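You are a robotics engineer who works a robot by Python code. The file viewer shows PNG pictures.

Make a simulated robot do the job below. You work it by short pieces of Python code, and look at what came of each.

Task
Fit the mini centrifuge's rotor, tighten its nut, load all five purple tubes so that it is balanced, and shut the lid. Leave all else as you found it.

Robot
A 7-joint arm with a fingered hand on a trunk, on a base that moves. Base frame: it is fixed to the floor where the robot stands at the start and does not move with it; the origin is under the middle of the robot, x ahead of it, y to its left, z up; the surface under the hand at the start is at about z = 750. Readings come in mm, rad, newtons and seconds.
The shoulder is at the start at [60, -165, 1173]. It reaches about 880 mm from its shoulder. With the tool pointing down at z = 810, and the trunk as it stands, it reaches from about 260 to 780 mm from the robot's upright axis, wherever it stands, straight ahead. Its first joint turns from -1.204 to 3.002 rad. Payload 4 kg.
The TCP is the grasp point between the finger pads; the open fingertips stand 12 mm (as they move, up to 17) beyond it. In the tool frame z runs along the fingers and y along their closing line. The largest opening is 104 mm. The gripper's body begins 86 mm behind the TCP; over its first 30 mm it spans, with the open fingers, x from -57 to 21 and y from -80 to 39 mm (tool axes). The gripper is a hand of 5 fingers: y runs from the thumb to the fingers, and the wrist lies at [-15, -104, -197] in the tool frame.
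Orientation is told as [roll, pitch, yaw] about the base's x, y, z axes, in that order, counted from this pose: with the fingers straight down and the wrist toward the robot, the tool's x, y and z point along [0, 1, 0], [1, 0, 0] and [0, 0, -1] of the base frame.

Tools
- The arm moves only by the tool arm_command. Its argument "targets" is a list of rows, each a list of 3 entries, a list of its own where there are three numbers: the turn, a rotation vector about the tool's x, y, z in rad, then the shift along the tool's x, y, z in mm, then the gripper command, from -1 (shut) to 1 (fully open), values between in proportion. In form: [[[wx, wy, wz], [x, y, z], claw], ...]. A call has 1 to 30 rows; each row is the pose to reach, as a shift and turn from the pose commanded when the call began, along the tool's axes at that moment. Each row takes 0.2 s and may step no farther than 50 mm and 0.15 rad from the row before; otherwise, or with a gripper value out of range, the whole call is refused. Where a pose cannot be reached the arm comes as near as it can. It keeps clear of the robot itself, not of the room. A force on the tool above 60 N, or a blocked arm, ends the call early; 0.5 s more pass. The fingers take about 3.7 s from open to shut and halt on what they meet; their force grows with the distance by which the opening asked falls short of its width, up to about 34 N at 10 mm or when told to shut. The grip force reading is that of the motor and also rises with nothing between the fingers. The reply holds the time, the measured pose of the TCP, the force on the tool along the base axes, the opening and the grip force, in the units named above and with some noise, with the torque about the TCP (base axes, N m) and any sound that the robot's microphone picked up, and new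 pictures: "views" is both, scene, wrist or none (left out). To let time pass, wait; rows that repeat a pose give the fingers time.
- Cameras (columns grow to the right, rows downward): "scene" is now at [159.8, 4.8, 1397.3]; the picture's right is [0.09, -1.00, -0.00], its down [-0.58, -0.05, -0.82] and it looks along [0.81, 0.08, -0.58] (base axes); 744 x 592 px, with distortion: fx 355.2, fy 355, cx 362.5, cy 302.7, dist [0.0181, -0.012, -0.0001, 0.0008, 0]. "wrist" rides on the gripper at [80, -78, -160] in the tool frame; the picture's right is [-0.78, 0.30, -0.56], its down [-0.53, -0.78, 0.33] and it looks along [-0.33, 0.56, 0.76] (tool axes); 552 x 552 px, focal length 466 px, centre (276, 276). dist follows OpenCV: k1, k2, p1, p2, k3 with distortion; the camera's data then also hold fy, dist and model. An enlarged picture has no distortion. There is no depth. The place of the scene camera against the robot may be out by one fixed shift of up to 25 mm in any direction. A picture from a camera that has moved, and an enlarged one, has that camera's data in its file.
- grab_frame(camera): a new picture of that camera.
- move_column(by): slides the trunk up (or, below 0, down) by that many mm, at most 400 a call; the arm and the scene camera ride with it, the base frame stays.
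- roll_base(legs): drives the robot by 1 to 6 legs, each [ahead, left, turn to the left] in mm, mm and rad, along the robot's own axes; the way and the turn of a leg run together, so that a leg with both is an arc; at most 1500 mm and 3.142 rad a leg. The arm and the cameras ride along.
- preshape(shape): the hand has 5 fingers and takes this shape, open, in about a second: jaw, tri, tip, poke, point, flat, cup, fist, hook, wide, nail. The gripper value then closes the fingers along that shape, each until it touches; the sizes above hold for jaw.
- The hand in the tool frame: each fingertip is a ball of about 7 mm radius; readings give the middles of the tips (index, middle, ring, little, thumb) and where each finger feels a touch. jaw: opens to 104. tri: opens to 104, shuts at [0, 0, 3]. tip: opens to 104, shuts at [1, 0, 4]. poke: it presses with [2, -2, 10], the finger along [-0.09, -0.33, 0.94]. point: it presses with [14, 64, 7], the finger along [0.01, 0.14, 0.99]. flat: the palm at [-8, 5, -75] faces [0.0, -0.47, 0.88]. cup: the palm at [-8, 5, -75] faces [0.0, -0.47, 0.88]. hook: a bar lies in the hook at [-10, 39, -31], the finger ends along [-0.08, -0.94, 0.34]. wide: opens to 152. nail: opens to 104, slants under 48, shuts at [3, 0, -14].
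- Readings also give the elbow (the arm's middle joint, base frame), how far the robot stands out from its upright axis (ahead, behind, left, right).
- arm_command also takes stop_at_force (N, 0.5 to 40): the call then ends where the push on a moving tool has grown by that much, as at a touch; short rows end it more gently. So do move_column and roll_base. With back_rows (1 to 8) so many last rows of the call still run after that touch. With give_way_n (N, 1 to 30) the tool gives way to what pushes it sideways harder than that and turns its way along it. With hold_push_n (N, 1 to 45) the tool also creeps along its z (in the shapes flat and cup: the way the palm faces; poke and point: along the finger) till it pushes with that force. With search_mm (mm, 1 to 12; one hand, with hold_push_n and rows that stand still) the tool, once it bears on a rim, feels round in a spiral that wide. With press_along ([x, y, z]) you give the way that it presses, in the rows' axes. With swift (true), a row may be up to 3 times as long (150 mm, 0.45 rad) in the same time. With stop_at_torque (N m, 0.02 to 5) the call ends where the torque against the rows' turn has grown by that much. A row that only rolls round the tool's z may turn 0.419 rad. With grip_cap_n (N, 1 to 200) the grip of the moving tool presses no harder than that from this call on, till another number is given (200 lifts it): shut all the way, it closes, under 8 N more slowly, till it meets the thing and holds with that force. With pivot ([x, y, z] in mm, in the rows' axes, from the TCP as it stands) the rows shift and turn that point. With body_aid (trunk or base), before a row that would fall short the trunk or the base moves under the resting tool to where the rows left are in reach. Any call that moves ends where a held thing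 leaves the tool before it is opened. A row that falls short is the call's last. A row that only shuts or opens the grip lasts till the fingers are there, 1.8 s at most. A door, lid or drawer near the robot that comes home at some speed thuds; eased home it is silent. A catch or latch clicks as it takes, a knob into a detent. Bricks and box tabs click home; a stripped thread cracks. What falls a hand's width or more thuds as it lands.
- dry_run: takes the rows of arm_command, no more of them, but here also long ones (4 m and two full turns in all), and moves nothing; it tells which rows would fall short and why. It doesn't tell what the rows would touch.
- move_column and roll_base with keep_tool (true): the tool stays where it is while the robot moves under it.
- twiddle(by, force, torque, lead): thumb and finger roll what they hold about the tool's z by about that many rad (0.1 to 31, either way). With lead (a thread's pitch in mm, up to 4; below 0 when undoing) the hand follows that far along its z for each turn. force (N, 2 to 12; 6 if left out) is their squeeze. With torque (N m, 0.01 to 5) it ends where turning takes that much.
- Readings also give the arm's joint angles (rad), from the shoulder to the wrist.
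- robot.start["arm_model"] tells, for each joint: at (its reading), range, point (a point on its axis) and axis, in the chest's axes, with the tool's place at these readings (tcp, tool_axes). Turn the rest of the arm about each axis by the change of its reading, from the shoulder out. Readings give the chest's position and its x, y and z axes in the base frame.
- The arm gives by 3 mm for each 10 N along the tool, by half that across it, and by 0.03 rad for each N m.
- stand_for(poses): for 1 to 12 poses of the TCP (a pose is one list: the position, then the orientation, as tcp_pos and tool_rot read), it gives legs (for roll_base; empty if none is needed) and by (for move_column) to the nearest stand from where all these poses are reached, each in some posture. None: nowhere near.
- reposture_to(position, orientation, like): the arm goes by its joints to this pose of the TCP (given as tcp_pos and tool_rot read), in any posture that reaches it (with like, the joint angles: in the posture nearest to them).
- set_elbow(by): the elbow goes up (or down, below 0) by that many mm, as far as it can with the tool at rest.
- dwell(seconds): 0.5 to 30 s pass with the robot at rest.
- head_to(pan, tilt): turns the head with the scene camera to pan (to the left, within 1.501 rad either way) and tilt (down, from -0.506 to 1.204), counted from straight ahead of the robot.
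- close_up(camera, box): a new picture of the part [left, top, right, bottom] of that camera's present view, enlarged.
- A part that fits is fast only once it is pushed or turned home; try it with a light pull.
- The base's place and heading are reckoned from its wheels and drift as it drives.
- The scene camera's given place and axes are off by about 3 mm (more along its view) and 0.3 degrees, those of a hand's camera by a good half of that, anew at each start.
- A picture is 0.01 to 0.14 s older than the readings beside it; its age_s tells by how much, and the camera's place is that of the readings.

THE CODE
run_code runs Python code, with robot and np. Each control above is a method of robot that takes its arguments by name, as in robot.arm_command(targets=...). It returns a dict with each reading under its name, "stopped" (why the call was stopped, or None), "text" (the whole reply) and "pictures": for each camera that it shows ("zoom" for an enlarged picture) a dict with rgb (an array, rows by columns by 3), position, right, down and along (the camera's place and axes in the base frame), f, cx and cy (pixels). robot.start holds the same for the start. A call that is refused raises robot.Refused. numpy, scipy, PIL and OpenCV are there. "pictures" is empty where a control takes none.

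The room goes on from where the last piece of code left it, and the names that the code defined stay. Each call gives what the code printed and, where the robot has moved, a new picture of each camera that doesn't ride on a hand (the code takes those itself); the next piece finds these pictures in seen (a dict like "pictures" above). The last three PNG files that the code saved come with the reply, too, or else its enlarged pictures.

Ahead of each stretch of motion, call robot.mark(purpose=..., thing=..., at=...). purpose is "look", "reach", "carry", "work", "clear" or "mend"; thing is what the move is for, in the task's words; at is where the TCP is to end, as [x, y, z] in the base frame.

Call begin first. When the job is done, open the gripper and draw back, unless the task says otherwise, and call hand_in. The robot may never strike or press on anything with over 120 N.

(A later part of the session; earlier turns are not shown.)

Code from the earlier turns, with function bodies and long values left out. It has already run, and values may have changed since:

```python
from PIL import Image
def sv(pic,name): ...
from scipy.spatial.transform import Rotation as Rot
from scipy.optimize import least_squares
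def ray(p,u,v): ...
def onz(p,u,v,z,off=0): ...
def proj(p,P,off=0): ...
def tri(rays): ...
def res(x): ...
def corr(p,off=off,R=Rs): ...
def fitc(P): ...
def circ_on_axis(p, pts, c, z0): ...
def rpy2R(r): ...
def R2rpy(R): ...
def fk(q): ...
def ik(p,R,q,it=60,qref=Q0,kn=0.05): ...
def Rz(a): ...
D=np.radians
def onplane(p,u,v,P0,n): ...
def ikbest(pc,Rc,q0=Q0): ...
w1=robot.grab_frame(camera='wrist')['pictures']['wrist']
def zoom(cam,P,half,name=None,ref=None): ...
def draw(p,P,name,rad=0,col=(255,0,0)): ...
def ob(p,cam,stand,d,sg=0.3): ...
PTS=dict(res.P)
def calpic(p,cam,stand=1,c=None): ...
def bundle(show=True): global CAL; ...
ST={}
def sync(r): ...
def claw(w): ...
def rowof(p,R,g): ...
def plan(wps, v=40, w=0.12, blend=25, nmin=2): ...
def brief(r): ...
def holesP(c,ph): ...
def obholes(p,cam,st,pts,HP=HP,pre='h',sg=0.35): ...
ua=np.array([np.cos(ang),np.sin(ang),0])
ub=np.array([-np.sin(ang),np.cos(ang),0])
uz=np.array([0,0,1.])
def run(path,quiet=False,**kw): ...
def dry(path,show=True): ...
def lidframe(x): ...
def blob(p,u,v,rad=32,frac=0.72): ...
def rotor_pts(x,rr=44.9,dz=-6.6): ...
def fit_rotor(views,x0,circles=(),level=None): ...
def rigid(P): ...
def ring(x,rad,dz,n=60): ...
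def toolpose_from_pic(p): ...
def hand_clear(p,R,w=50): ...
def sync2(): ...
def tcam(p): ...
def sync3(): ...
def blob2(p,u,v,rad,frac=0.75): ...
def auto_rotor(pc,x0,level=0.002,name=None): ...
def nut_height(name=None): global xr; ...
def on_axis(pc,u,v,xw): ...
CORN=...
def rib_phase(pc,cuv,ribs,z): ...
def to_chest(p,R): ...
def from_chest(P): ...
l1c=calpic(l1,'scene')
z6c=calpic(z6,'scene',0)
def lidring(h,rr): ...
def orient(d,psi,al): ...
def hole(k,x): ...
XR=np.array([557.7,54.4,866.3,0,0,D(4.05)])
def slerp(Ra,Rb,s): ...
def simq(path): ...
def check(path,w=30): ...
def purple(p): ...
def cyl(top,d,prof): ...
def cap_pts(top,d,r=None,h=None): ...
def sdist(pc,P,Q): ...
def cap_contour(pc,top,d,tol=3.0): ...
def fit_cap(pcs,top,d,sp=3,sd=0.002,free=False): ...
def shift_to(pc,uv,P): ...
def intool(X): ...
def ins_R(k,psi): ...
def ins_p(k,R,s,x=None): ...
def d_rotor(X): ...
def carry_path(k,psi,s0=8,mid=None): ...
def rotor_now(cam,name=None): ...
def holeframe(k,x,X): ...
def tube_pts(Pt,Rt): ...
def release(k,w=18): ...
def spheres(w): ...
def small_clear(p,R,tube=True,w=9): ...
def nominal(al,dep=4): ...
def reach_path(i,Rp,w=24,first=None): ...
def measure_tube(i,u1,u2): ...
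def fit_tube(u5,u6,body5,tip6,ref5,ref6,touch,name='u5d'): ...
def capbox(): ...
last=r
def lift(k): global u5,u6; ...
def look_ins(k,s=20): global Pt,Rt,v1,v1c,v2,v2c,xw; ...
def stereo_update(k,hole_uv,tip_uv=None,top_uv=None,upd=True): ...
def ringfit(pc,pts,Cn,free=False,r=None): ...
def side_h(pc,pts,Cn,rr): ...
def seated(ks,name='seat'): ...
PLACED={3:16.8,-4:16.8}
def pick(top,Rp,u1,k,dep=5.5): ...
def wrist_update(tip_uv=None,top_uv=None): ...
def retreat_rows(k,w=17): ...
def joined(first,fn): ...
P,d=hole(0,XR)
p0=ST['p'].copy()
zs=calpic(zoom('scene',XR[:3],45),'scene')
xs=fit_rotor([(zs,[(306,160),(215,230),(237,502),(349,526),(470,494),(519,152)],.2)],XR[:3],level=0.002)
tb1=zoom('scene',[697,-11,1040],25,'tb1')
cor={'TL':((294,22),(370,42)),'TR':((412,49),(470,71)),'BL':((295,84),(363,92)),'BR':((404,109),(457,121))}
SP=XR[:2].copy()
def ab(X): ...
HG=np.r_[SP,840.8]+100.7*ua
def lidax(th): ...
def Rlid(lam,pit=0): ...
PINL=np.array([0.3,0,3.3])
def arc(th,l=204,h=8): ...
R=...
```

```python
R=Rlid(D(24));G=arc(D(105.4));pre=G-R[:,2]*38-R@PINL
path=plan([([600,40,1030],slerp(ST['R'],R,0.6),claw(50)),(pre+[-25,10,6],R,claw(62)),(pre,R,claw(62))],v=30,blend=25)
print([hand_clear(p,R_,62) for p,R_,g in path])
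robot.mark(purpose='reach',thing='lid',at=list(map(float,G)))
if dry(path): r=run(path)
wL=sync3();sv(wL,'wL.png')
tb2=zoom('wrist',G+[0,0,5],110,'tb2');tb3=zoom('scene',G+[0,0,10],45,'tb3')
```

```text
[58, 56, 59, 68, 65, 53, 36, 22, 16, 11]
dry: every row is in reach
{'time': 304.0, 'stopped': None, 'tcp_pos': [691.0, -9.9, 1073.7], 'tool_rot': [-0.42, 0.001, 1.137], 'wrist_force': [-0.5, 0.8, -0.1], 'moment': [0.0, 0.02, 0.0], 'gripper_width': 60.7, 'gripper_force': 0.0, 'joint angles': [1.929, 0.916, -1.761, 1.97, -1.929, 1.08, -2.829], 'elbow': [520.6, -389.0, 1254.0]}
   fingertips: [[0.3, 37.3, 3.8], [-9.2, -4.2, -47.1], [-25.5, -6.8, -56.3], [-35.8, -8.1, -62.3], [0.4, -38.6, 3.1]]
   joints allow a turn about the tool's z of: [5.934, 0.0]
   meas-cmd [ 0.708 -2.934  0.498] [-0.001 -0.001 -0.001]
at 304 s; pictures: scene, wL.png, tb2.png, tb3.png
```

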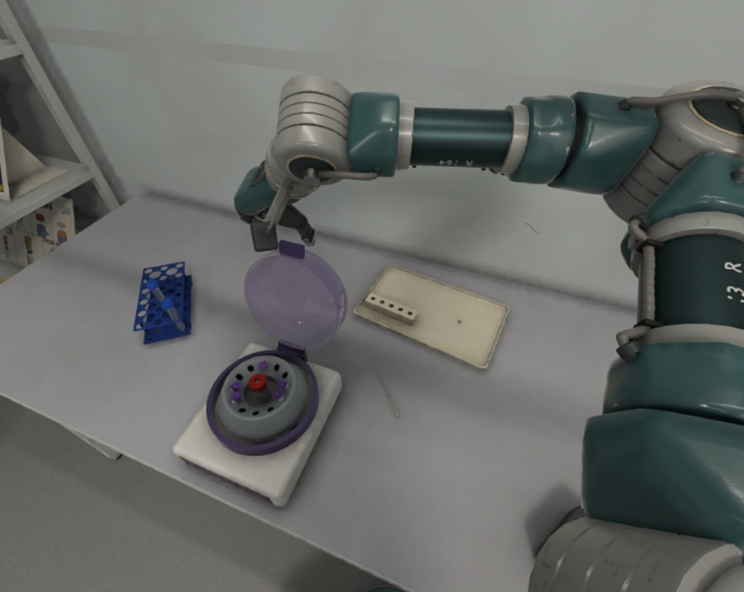

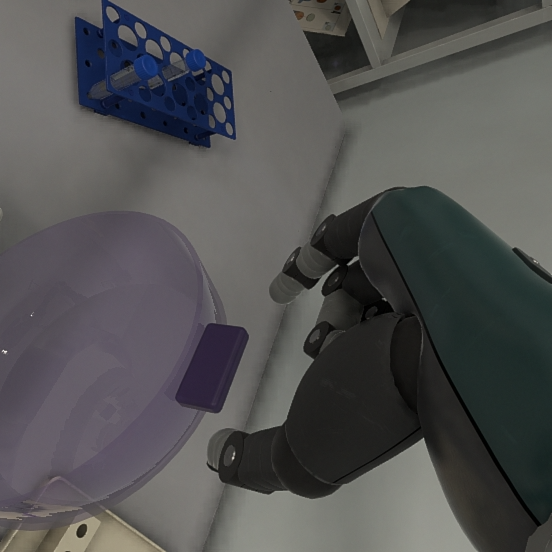

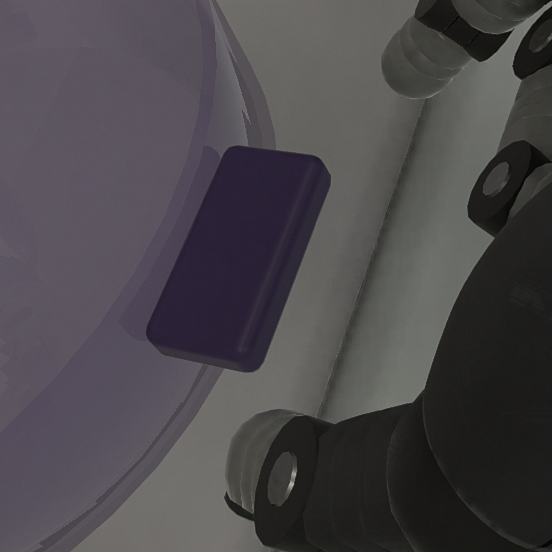

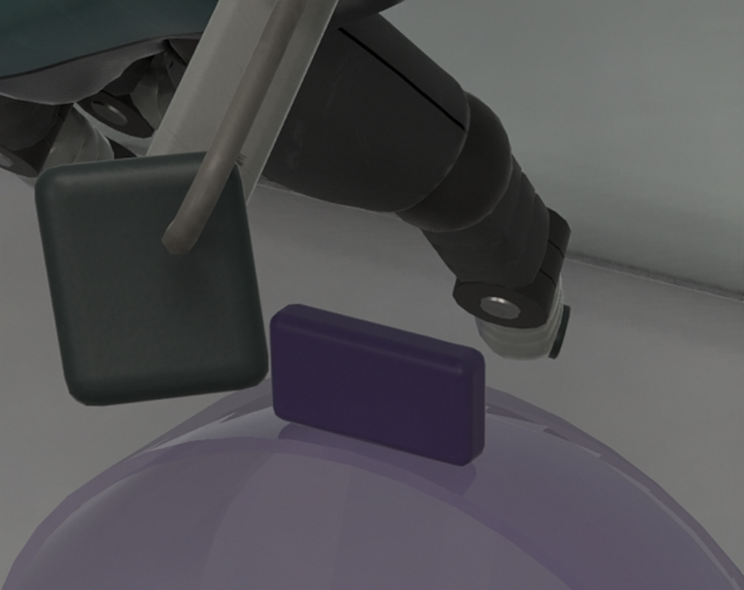

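```python
Image.fromarray(np.clip(w1['rgb'][0:90,70:160]*2.0,0,255).astype(np.uint8)).resize((900,900),Image.BICUBIC).save('w1c.png')
sph=Rot.random(150,random_state=0).apply([1,0,0])
def tab_pts(x):
    a_,b_,z_,W,L,Th,th,yw=x;A=Rz(yw)@ua;B=Rz(yw)@ub
    u=-np.cos(th)*A+np.sin(th)*uz;n=np.sin(th)*A+np.cos(th)*uz;Cc=np.r_[SP,z_]+a_*ua+b_*ub;rr=2.0
    return np.concatenate([Cc+i*(W/2-rr)*B+j*(L/2-rr)*u+k*(Th/2-rr)*n+rr*sph for i in(-1,1) for j in(-1,1) for k in(-1,1)])
V=[(calpic(tb2,'wrist'),[(231,146),(272,150),(315,155),(331,177),(298,272),(264,363),(248,372),(205,364),(160,353),(146,333),(183,243),(222,153)]),
(calpic(tb1,'scene'),[(212,260),(214,340),(218,415),(232,433),(390,472),(555,513),(593,482),(594,400),(594,322),(578,303),(420,263),(260,224),(230,237)]),
(z6c,[(380,40),(425,52),(468,65),(471,72),(467,95),(463,115),(456,121),(410,107),(365,94),(363,88),(366,65),(370,46)]),
(calpic(w1,'wrist'),[(120,58.5),(130,48.5),(139.5,36),(136,20),(131,3),(108,51),(102,27),(97,5)])]
def f(x):
    P=tab_pts(x[:8]);r=[]
    for i,(pc,Q) in enumerate(V):
        r+=list(sdist(pc,P+x[8+3*i:11+3*i],np.array(Q,float))/0.3)
    return np.r_[r,x[8:11]/0.3,x[11:14]/1.2,x[14:17]/1.5,x[17:20]/1.2,(x[6]-D(105.4))/0.02,x[7]/0.01,(x[1]-160*x[7])/1.5]
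s=least_squares(f,np.r_[162,0,1033,44,22,8,D(105.4),0,np.zeros(12)],x_scale=[1]*6+[.02,.02]+[1]*12);print(s.x.round(2),np.abs(s.fun).max(),np.sqrt(np.diag(np.linalg.inv(s.jac.T@s.jac)))[:8].round(2))
XT=s.x[:8];print(toolpose_from_pic(tb2)[0],last['tcp_pos'])
```

```text
[ 162.83    2.77 1032.62   44.15   23.56    6.85    1.83    0.01    0.04    0.11    0.14   -0.42   -0.63    0.03   -0.01   -0.41   -0.51   -0.05
   -0.5    -1.9 ] 3.2209317853101314 [1.09 0.67 1.12 0.33 0.34 0.57 0.01 0.  ]
[ 690.894   -8.53  1073.205] [691.0, -9.9, 1073.7]
at 304 s; pictures: w1c.png
```

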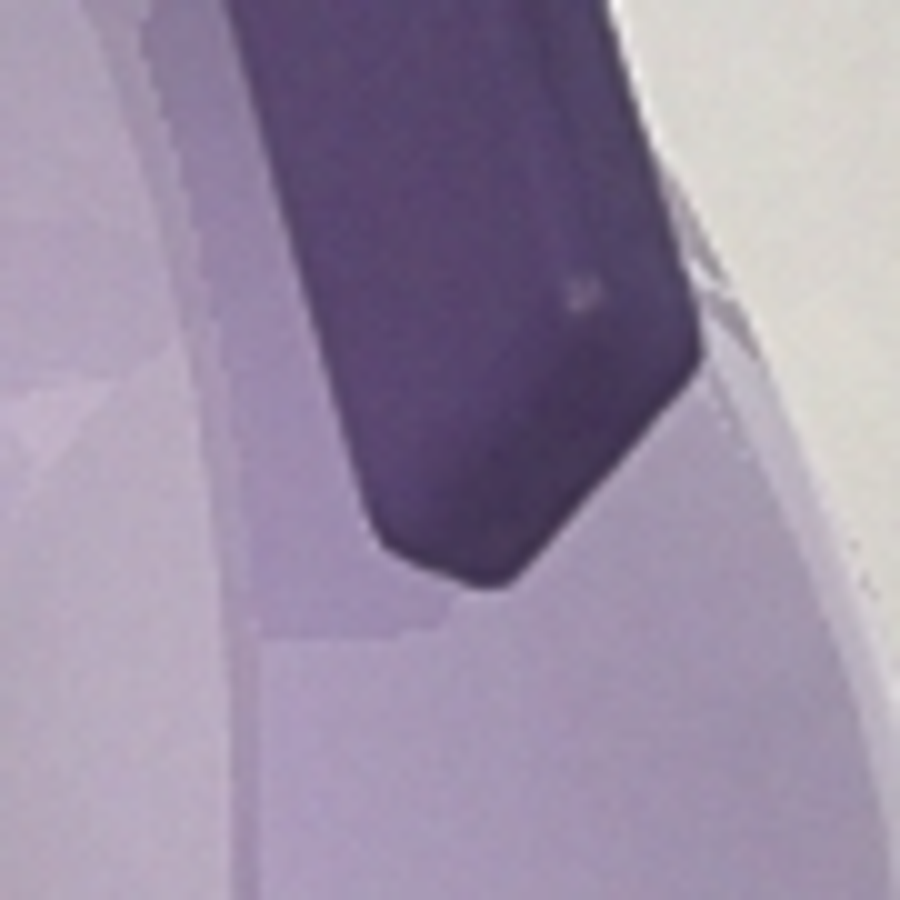

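```python
TC=np.r_[SP,XT[2]]+XT[0]*ua+XT[1]*ub
ua=Rz(0.013)@ua;ub=Rz(0.013)@ub;HG=np.r_[SP,840.8]+100.7*ua
u_,n_=lidax(D(105));G=TC+1.0*u_;print('l,h,b',(G-HG)@u_,(G-HG)@n_,(G-HG)@ub)
Pt,Rt=toolpose_from_pic(tb2);ST['p']=Pt.copy();ST['R']=Rot.from_matrix(Rt).as_matrix()
R=Rlid(D(24));g=G-R@PINL
path=plan([(g-R[:,2]*20,R,claw(60)),(g,R,claw(56))],v=10,blend=6)
if dry(path): r=run(path)
sync3();tb2=zoom('wrist',G,110,'tb2');tb3=zoom('scene',G+[0,0,5],40,'tb3');Pt,Rt=toolpose_from_pic(tb2)
print('G in tool',Rt.T@(G-Pt))
xt=np.r_[(TC[:2]-SP)@ua[:2],(TC[:2]-SP)@ub[:2],XT[2:7],0]
draw(calpic(tb2,'wrist'),np.r_[tab_pts(xt)[::25],[G+22*ub,G-22*ub]],'tb2')
```

```text
l,h,b 202.37147265141422 10.383084960805832 0.6505965614227178
dry: every row is in reach
{'time': 305.6, 'stopped': None, 'tcp_pos': [704.3, -11.3, 1037.4], 'tool_rot': [-0.419, -0.001, 1.145], 'wrist_force': [-0.2, 0.3, 0.1], 'moment': [-0.01, -0.02, -0.03], 'gripper_width': 55.8, 'gripper_force': 0.1, 'joint angles': [1.855, 0.925, -1.785, 1.946, -2.0, 1.011, -2.833], 'elbow': [527.3, -387.9, 1237.0]}
   fingertips: [[0.1, 35.1, 3.8], [-9.2, -4.2, -47.1], [-25.2, -7.3, -54.8], [-35.8, -8.1, -62.3], [-0.7, -35.8, 2.6]]
   joints allow a turn about the tool's z of: [5.934, 0.0]
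   meas-cmd [-1.631 -0.145  0.675] [ 0.001 -0.001 -0.006]
G in tool [ 1.041 -0.497  4.055]
at 306 s; pictures: scene, tb3.png, tb2.png
```

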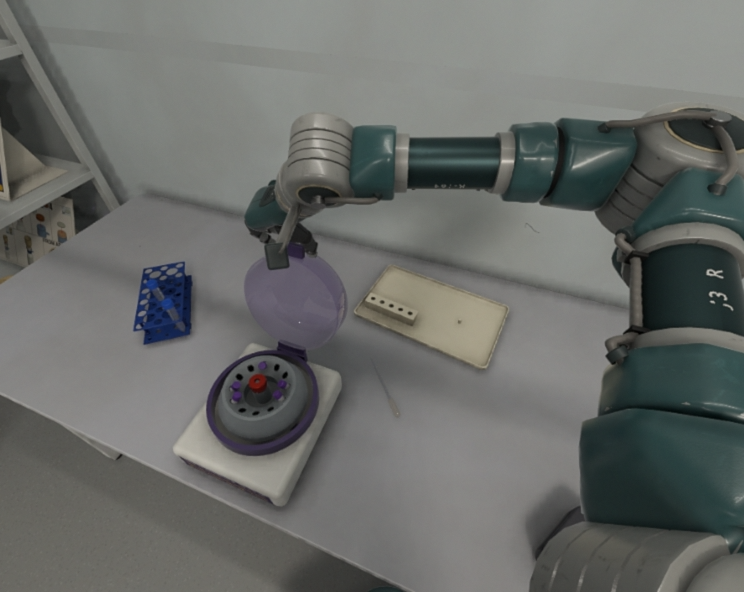

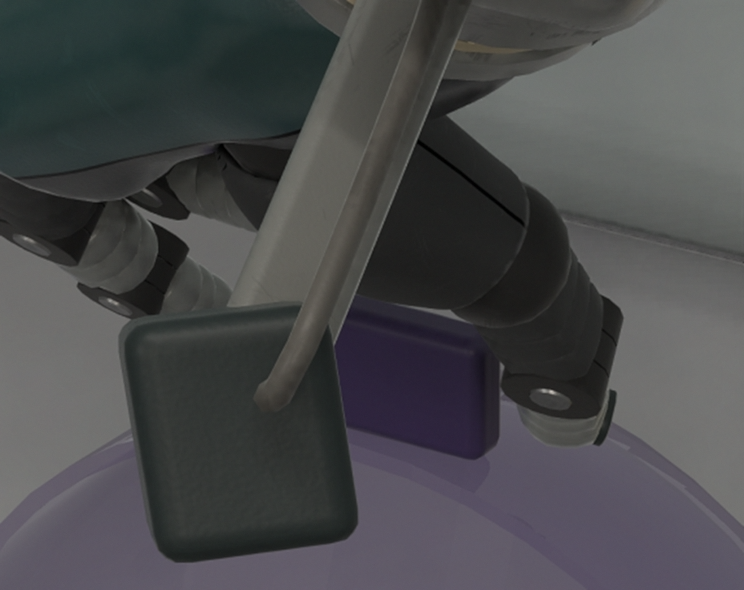

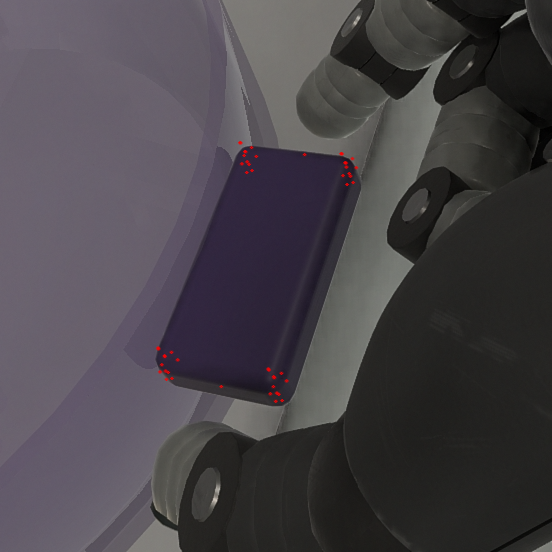

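```python
r=run([(ST['p'],ST['R'],-1)]*3,grip_cap_n=9)
sync3();tb2=zoom('wrist',G,110,'tb2');tb3=zoom('scene',G+[0,0,5],40,'tb3')
```

```text
{'time': 307.5, 'stopped': None, 'tcp_pos': [704.5, -11.5, 1037.3], 'tool_rot': [-0.419, -0.002, 1.144], 'wrist_force': [0.8, -1.2, -0.1], 'moment': [0.04, -0.01, -0.06], 'gripper_width': 38.7, 'gripper_force': 8.9, 'joint angles': [1.855, 0.925, -1.785, 1.946, -2.002, 1.011, -2.833], 'elbow': [527.3, -387.9, 1237.0]}
   mean force: [0.07, -0.32, -0.19]
   fingertips: [[0.2, 24.8, 3.1], [-8.2, -3.6, -55.6], [-24.7, -7.0, -63.2], [-35.7, -7.2, -69.8], [-0.3, -28.4, 3.4]]
   touch: [[0.9, 20.4, 4.3], -, -, -, [0.7, -23.2, 2.3]]
   joints allow a turn about the tool's z of: [5.934, 0.0]
   meas-cmd [-0.887 -0.424 -0.258] [ 0.001 -0.001 -0.001]
at 307 s; pictures: scene, tb2.png, tb3.png
```

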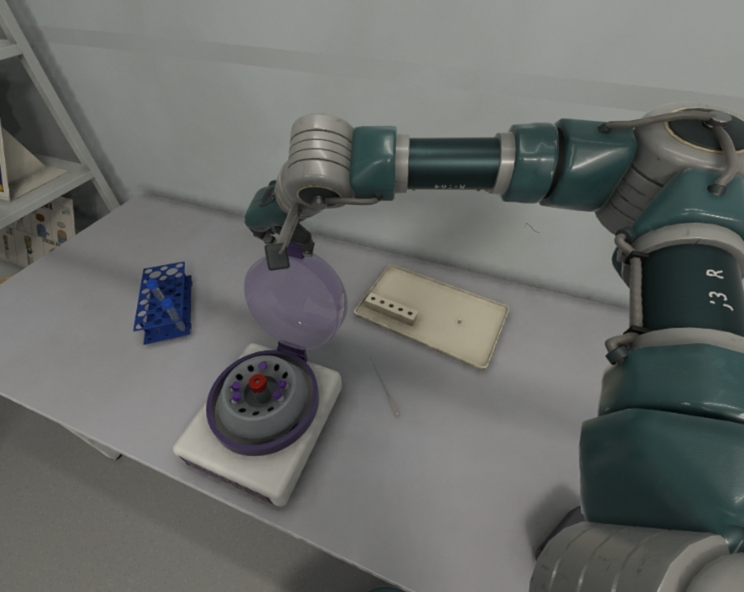

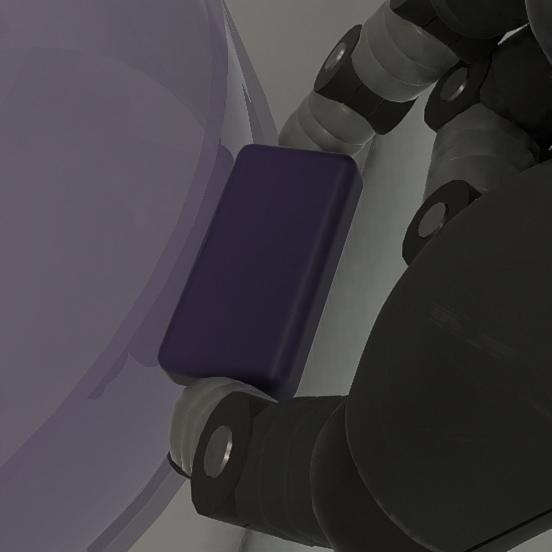

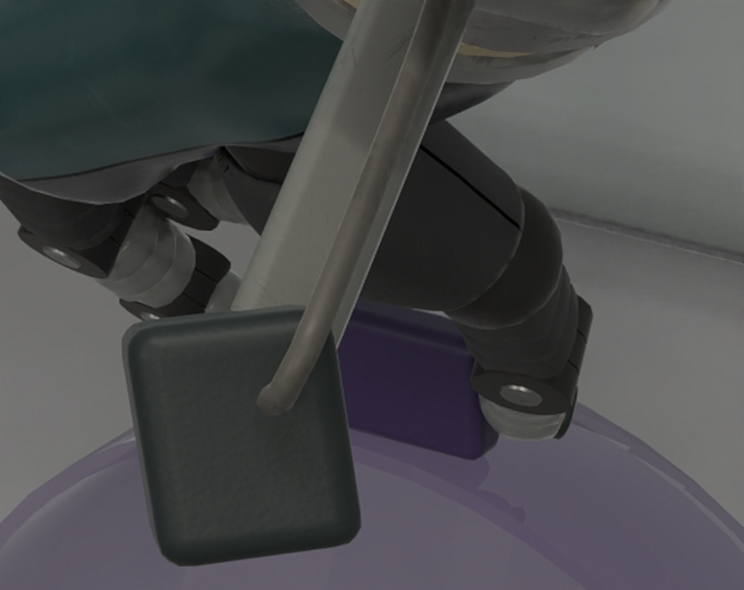

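```python
PINL=np.array([0.3,-1.4,3.3])
G0=ST['p']+ST['R']@PINL;u_,n_=lidax(D(105));LHB=np.array([(G0-HG)@u_,(G0-HG)@n_,(G0-HG)@ub]);print(LHB)
dR0=Rlid(D(24)).T@ST['R']
def lidpose(t_):
    R=Rlid(D(24+22*(1-t_/105)))@dR0
    return (arc(D(t_),LHB[0],LHB[1])+LHB[2]*ub-R@PINL,R,-1)
robot.mark(purpose='work',thing='lid',at=list(map(float,lidpose(0)[0])))
path=[lidpose(t_) for t_ in np.linspace(104,62,22)]
if dry([lidpose(t_) for t_ in np.linspace(104,-1,25)]): r=run(path,stop_at_force=6)
def lid_state(t_):
    u_,n_=lidax(D(t_));F=np.array(last.get('mean force',last['wrist_force']));print('force l,h,b',F@u_,F@n_,F@ub)
    zoom('wrist',np.array(last['tcp_pos']),120,'tb2')
lid_state(62)
```

```text
[203.02    9.904  -1.043]
dry: every row is in reach
{'time': 314.0, 'stopped': None, 'tcp_pos': [567.8, 49.7, 1027.7], 'tool_rot': [-0.577, -0.002, 1.148], 'wrist_force': [0.8, 3.0, 0.2], 'moment': [-0.02, -0.03, -0.07], 'gripper_width': 38.9, 'gripper_force': 9.5, 'joint angles': [1.887, 0.644, -1.813, 2.288, -2.271, 1.375, -2.3], 'elbow': [550.6, -299.4, 1262.4]}
   fingertips: [[-0.1, 26.7, 4.1], [-8.8, -1.6, -58.3], [-25.7, -4.3, -66.2], [-36.7, -4.6, -70.9], [-1.2, -27.7, 3.2]]
   touch: [[0.2, 22.8, 4.3], -, -, -, [-0.8, -21.2, 3.2]]
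   joints allow a turn about the tool's z of: [5.585, -0.524]
   meas-cmd [-1.548  0.205  0.06 ] [-0.001 -0.001  0.004]
force l,h,b 0.40772201019954296 -0.3408026814485849 3.065553179234753
at 314 s; pictures: scene, tb2.png
```

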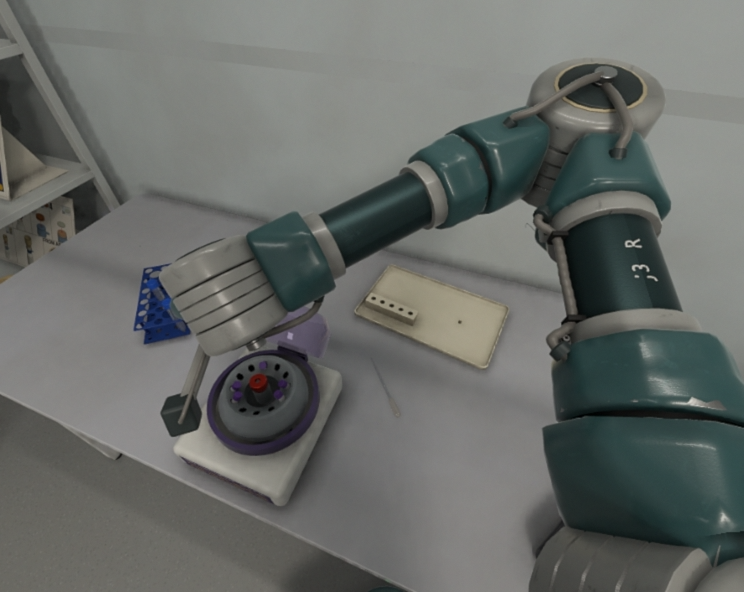

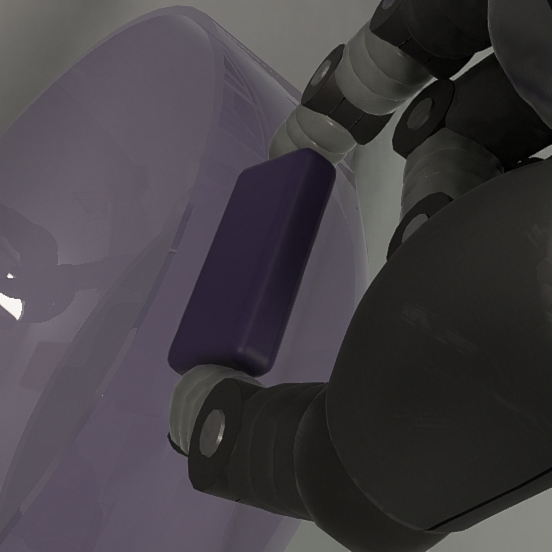

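```python
path=[]
for i,t_ in enumerate(np.linspace(60,8,27)):
    p,R,g=lidpose(t_);path.append((p+ub*(min(1,(i+1)/4)*1.8+0.8*i/26),R,g))
r=run(path,stop_at_force=7)
lid_state(8);zoom('scene',np.r_[SP,860]-40*ua,100,'tb3');None
```

```text
{'time': 322.6, 'stopped': None, 'tcp_pos': [465.3, 97.8, 880.9], 'tool_rot': [-0.768, -0.002, 1.151], 'wrist_force': [-1.5, 2.5, 0.3], 'moment': [0.0, -0.04, -0.02], 'gripper_width': 38.9, 'gripper_force': 9.1, 'joint angles': [1.583, 0.082, -2.112, 2.215, -2.648, 1.775, -1.857], 'elbow': [545.7, -108.6, 1170.3]}
   fingertips: [[-0.3, 26.1, 3.8], [-8.8, -1.6, -58.3], [-25.7, -4.3, -66.2], [-36.7, -4.6, -70.9], [-0.4, -27.1, 3.0]]
   touch: [[-0.8, 21.6, 3.7], -, -, -, [0.1, -22.3, 3.4]]
   joints allow a turn about the tool's z of: [0.873, -1.047]
   meas-cmd [-1.333 -0.392 -0.538] [0.001 0.006 0.006]
force l,h,b 2.4072744906775694 -0.03537209452201438 1.6714599431222326
at 323 s; pictures: scene, tb2.png, tb3.png
```

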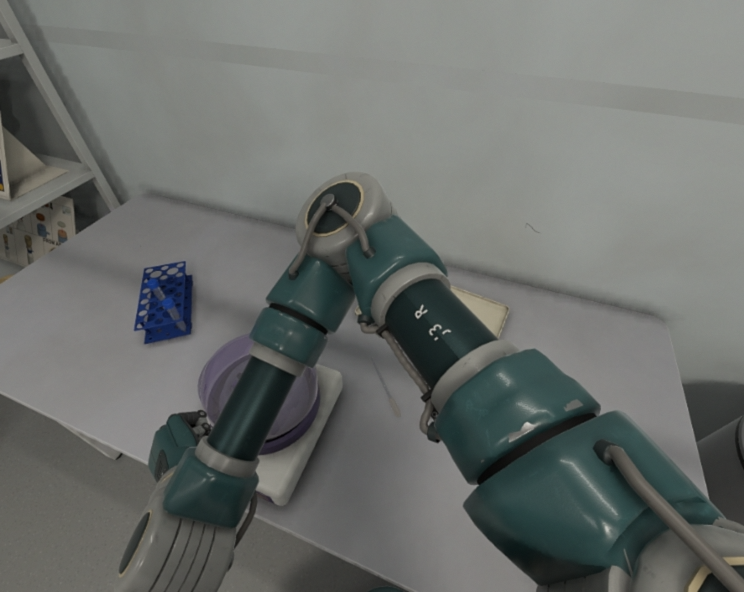

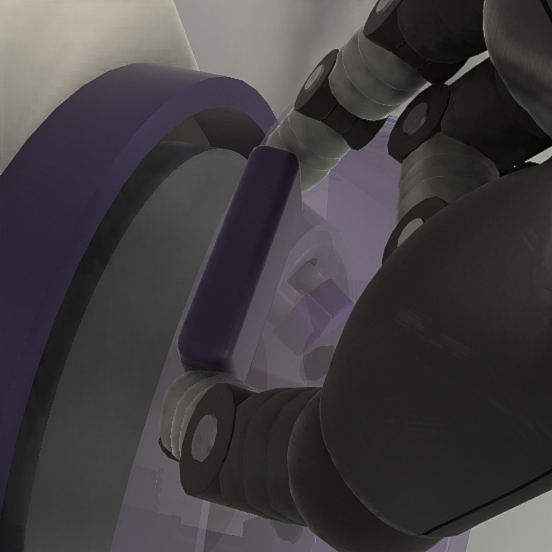

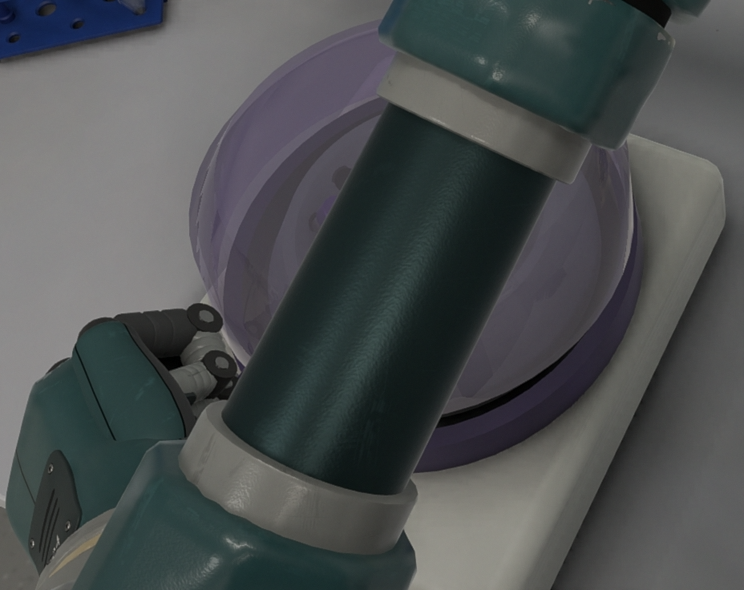

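```python
path=[]
for t_ in (7,6,5,4,3,2.3,1.6,1,0.5,0,-0.5,-1,-1.5,-2,-2.5,-3):
    p,R,g=lidpose(t_);path.append((p+ub*3.1-ua*0.8,R,g))
r=run(path,stop_at_force=7)
lid_state(0);zoom('scene',np.r_[SP,860]-40*ua,100,'tb3');wL=sync3();sv(wL,'wL.png')
```

```text
{'time': 325.9, 'stopped': "stopped in row 14: the force on the tool changed by as much as was asked; the commanded pose now lies on the row's line, as far along as the tool got", 'tcp_pos': [461.2, 99.1, 853.3], 'tool_rot': [-0.805, -0.001, 1.144], 'wrist_force': [-0.3, -0.4, 3.0], 'moment': [0.01, -0.07, -0.03], 'gripper_width': 38.9, 'gripper_force': 8.9, 'joint angles': [1.52, 0.028, -2.169, 2.149, -2.697, 1.803, -1.838], 'elbow': [535.9, -91.1, 1148.2]}
   fingertips: [[-0.3, 26.1, 3.8], [-8.8, -1.6, -58.3], [-25.7, -4.3, -66.2], [-36.7, -4.6, -70.9], [-0.8, -27.8, 3.2]]
   touch: [[-0.5, 21.3, 4.4], -, -, -, [-1.9, -22.4, 3.1]]
   joints allow a turn about the tool's z of: [0.698, -1.047]
   heard: click
   stopped in row 14: the force on the tool changed by as much as was asked; the commanded pose now lies on the row's line, as far along as the tool got
   meas-cmd [0. 0. 0.] [0. 0. 0.]
force l,h,b 0.11089970300260009 3.0 -0.48754615768554177
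at 326 s; pictures: scene, tb2.png, tb3.png, wL.png
```

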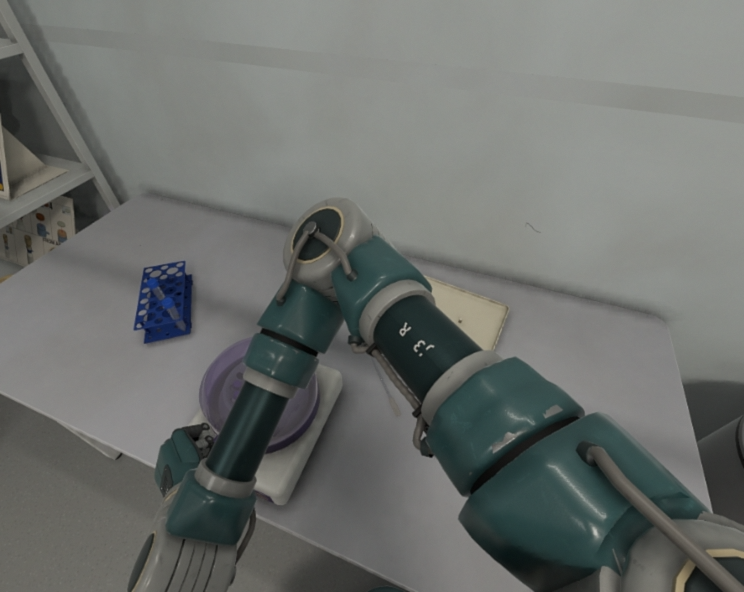

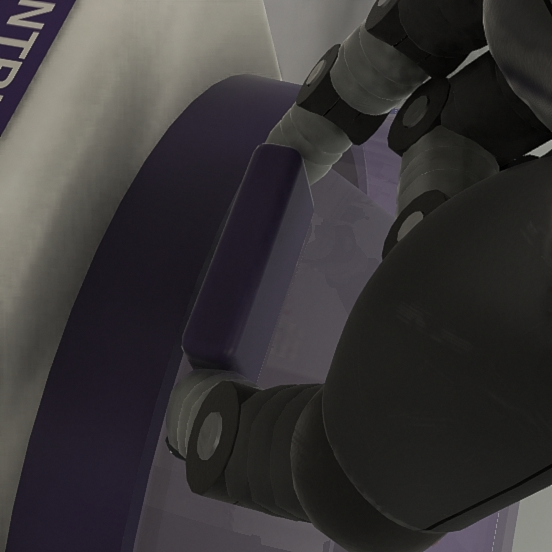

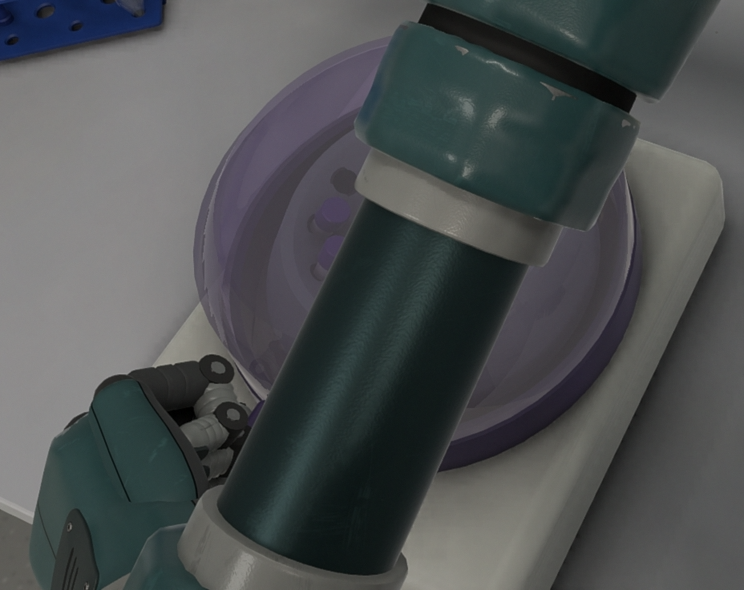

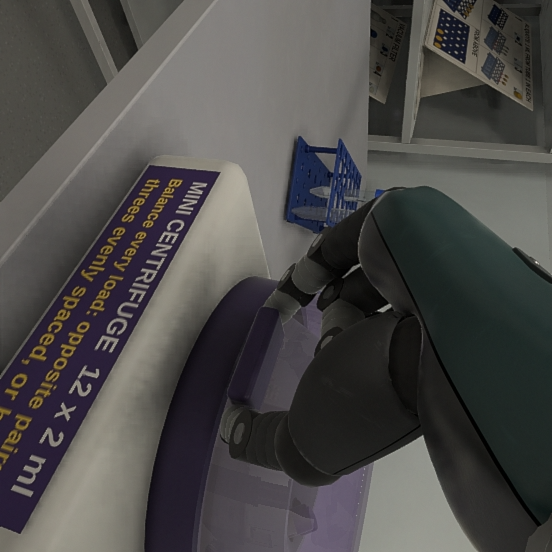

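```python
p0=ST['p'].copy();R=ST['R'].copy()
t=np.linspace(0,2*np.pi,60)[:,None]
LID=np.concatenate([np.r_[SP,837+h]+rr*(np.cos(t)*ua+np.sin(t)*ub) for h,rr in ((0,94),(14,94),(28,93),(42,90),(56,82),(56,60),(56,30))])
first=[(p0,R,claw(60))]+[(p0-R[:,2]*a,R,claw(60)) for a in (4,13,27)]
Re=rpy2R([0,0,0.7]);end=np.array([640,-210,1030.])
path=joined(first,lambda:plan([(p0-R[:,2]*40+[8,0,75],Rlid(D(35)),claw(70)),([560,10,1010],slerp(R,Re,0.65),claw(90)),(end,Re,1.0)],v=36,blend=35))
print([hand_clear(p,R_,60) for p,R_,g in path]);simq(path)
robot.mark(purpose='clear',thing='lid',at=list(map(float,end)))
if dry(path):
    r=run(path)
    f1_=zoom('scene',np.r_[SP,850],90,'f1');f2_=zoom('scene',np.r_[SP,868],42,'f2')
    im=f2_['rgb'].astype(float);lo,hi=np.percentile(im,(2,99.5));Image.fromarray(np.clip((im-lo)/(hi-lo)*255,0,255).astype(np.uint8)).save('f2.png')
    f3_=zoom('scene',[720,-240,760],110)
    draw(calpic(f3_,'scene'),np.r_[[PTS['blk'],PTS['blk2'],[764.3,-354.9,754.4]],CORN[-2:]],'f3')
```

```text
[0, 0, 3, 15, 17, 29, 50, 60, 63, 73, 85, 96, 103, 108, 116, 130, 150, 176, 194, 204]
margins [0.16, 0.17, 0.18, 0.15, 0.17, 0.2, 0.21, 0.18, 0.15, 0.13, 0.14, 0.15, 0.15, 0.15, 0.16, 0.19, 0.24, 0.29, 0.2, 0.16] end [ 1.79  1.59 -1.62  2.14 -1.66  1.09 -2.84] [ 374. -538. 1180.]
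dry: every row is in reach
{'time': 332.0, 'stopped': None, 'tcp_pos': [639.1, -208.0, 1031.5], 'tool_rot': [-0.002, 0.001, 0.709], 'wrist_force': [0.3, 0.2, 0.1], 'moment': [0.01, -0.01, 0.03], 'gripper_width': 93.7, 'gripper_force': 0.1, 'joint angles': [1.717, 1.567, -1.541, 2.155, -1.674, 1.105, -2.815], 'elbow': [382.5, -538.1, 1180.4]}
   fingertips: [[-0.4, 53.5, 4.2], [-8.9, -3.1, -46.3], [-24.8, -6.8, -56.1], [-36.7, -7.9, -62.2], [0.0, -59.5, 0.8]]
   joints allow a turn about the tool's z of: [5.934, 0.0]
   meas-cmd [-0.9  2.   1.5] [-0.002 -0.001  0.009]
at 334 s; pictures: scene, f1.png, f2.png, f3.png
```

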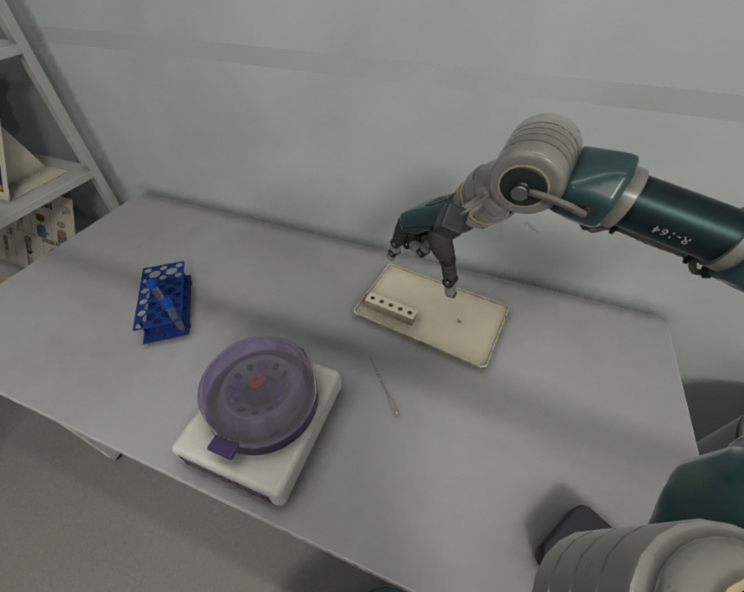

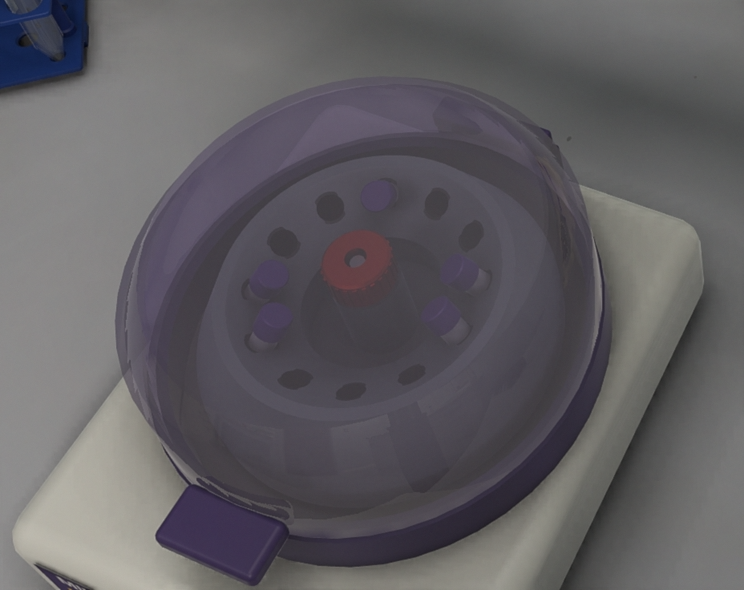

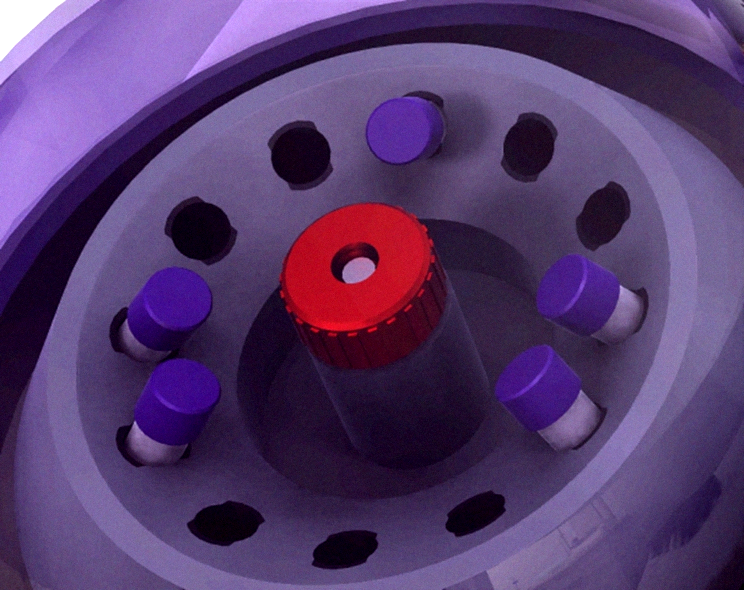

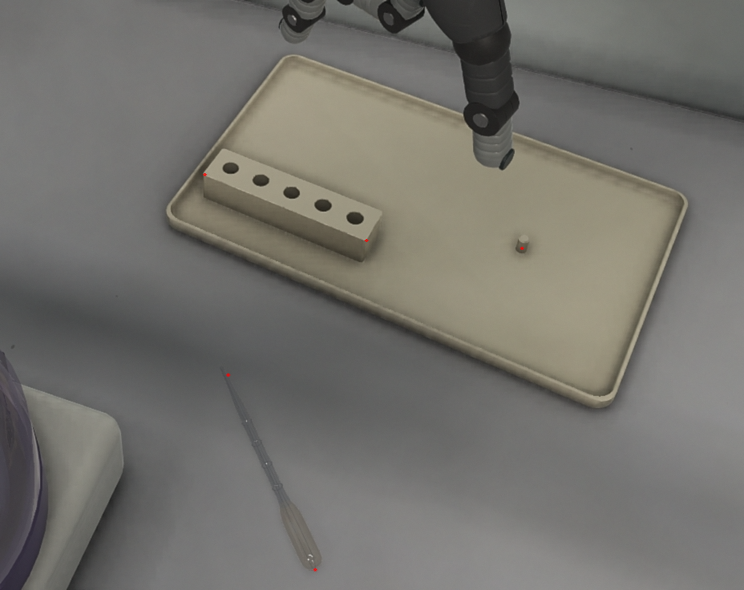

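Request:
hand_in()

```text
Handed in.
```

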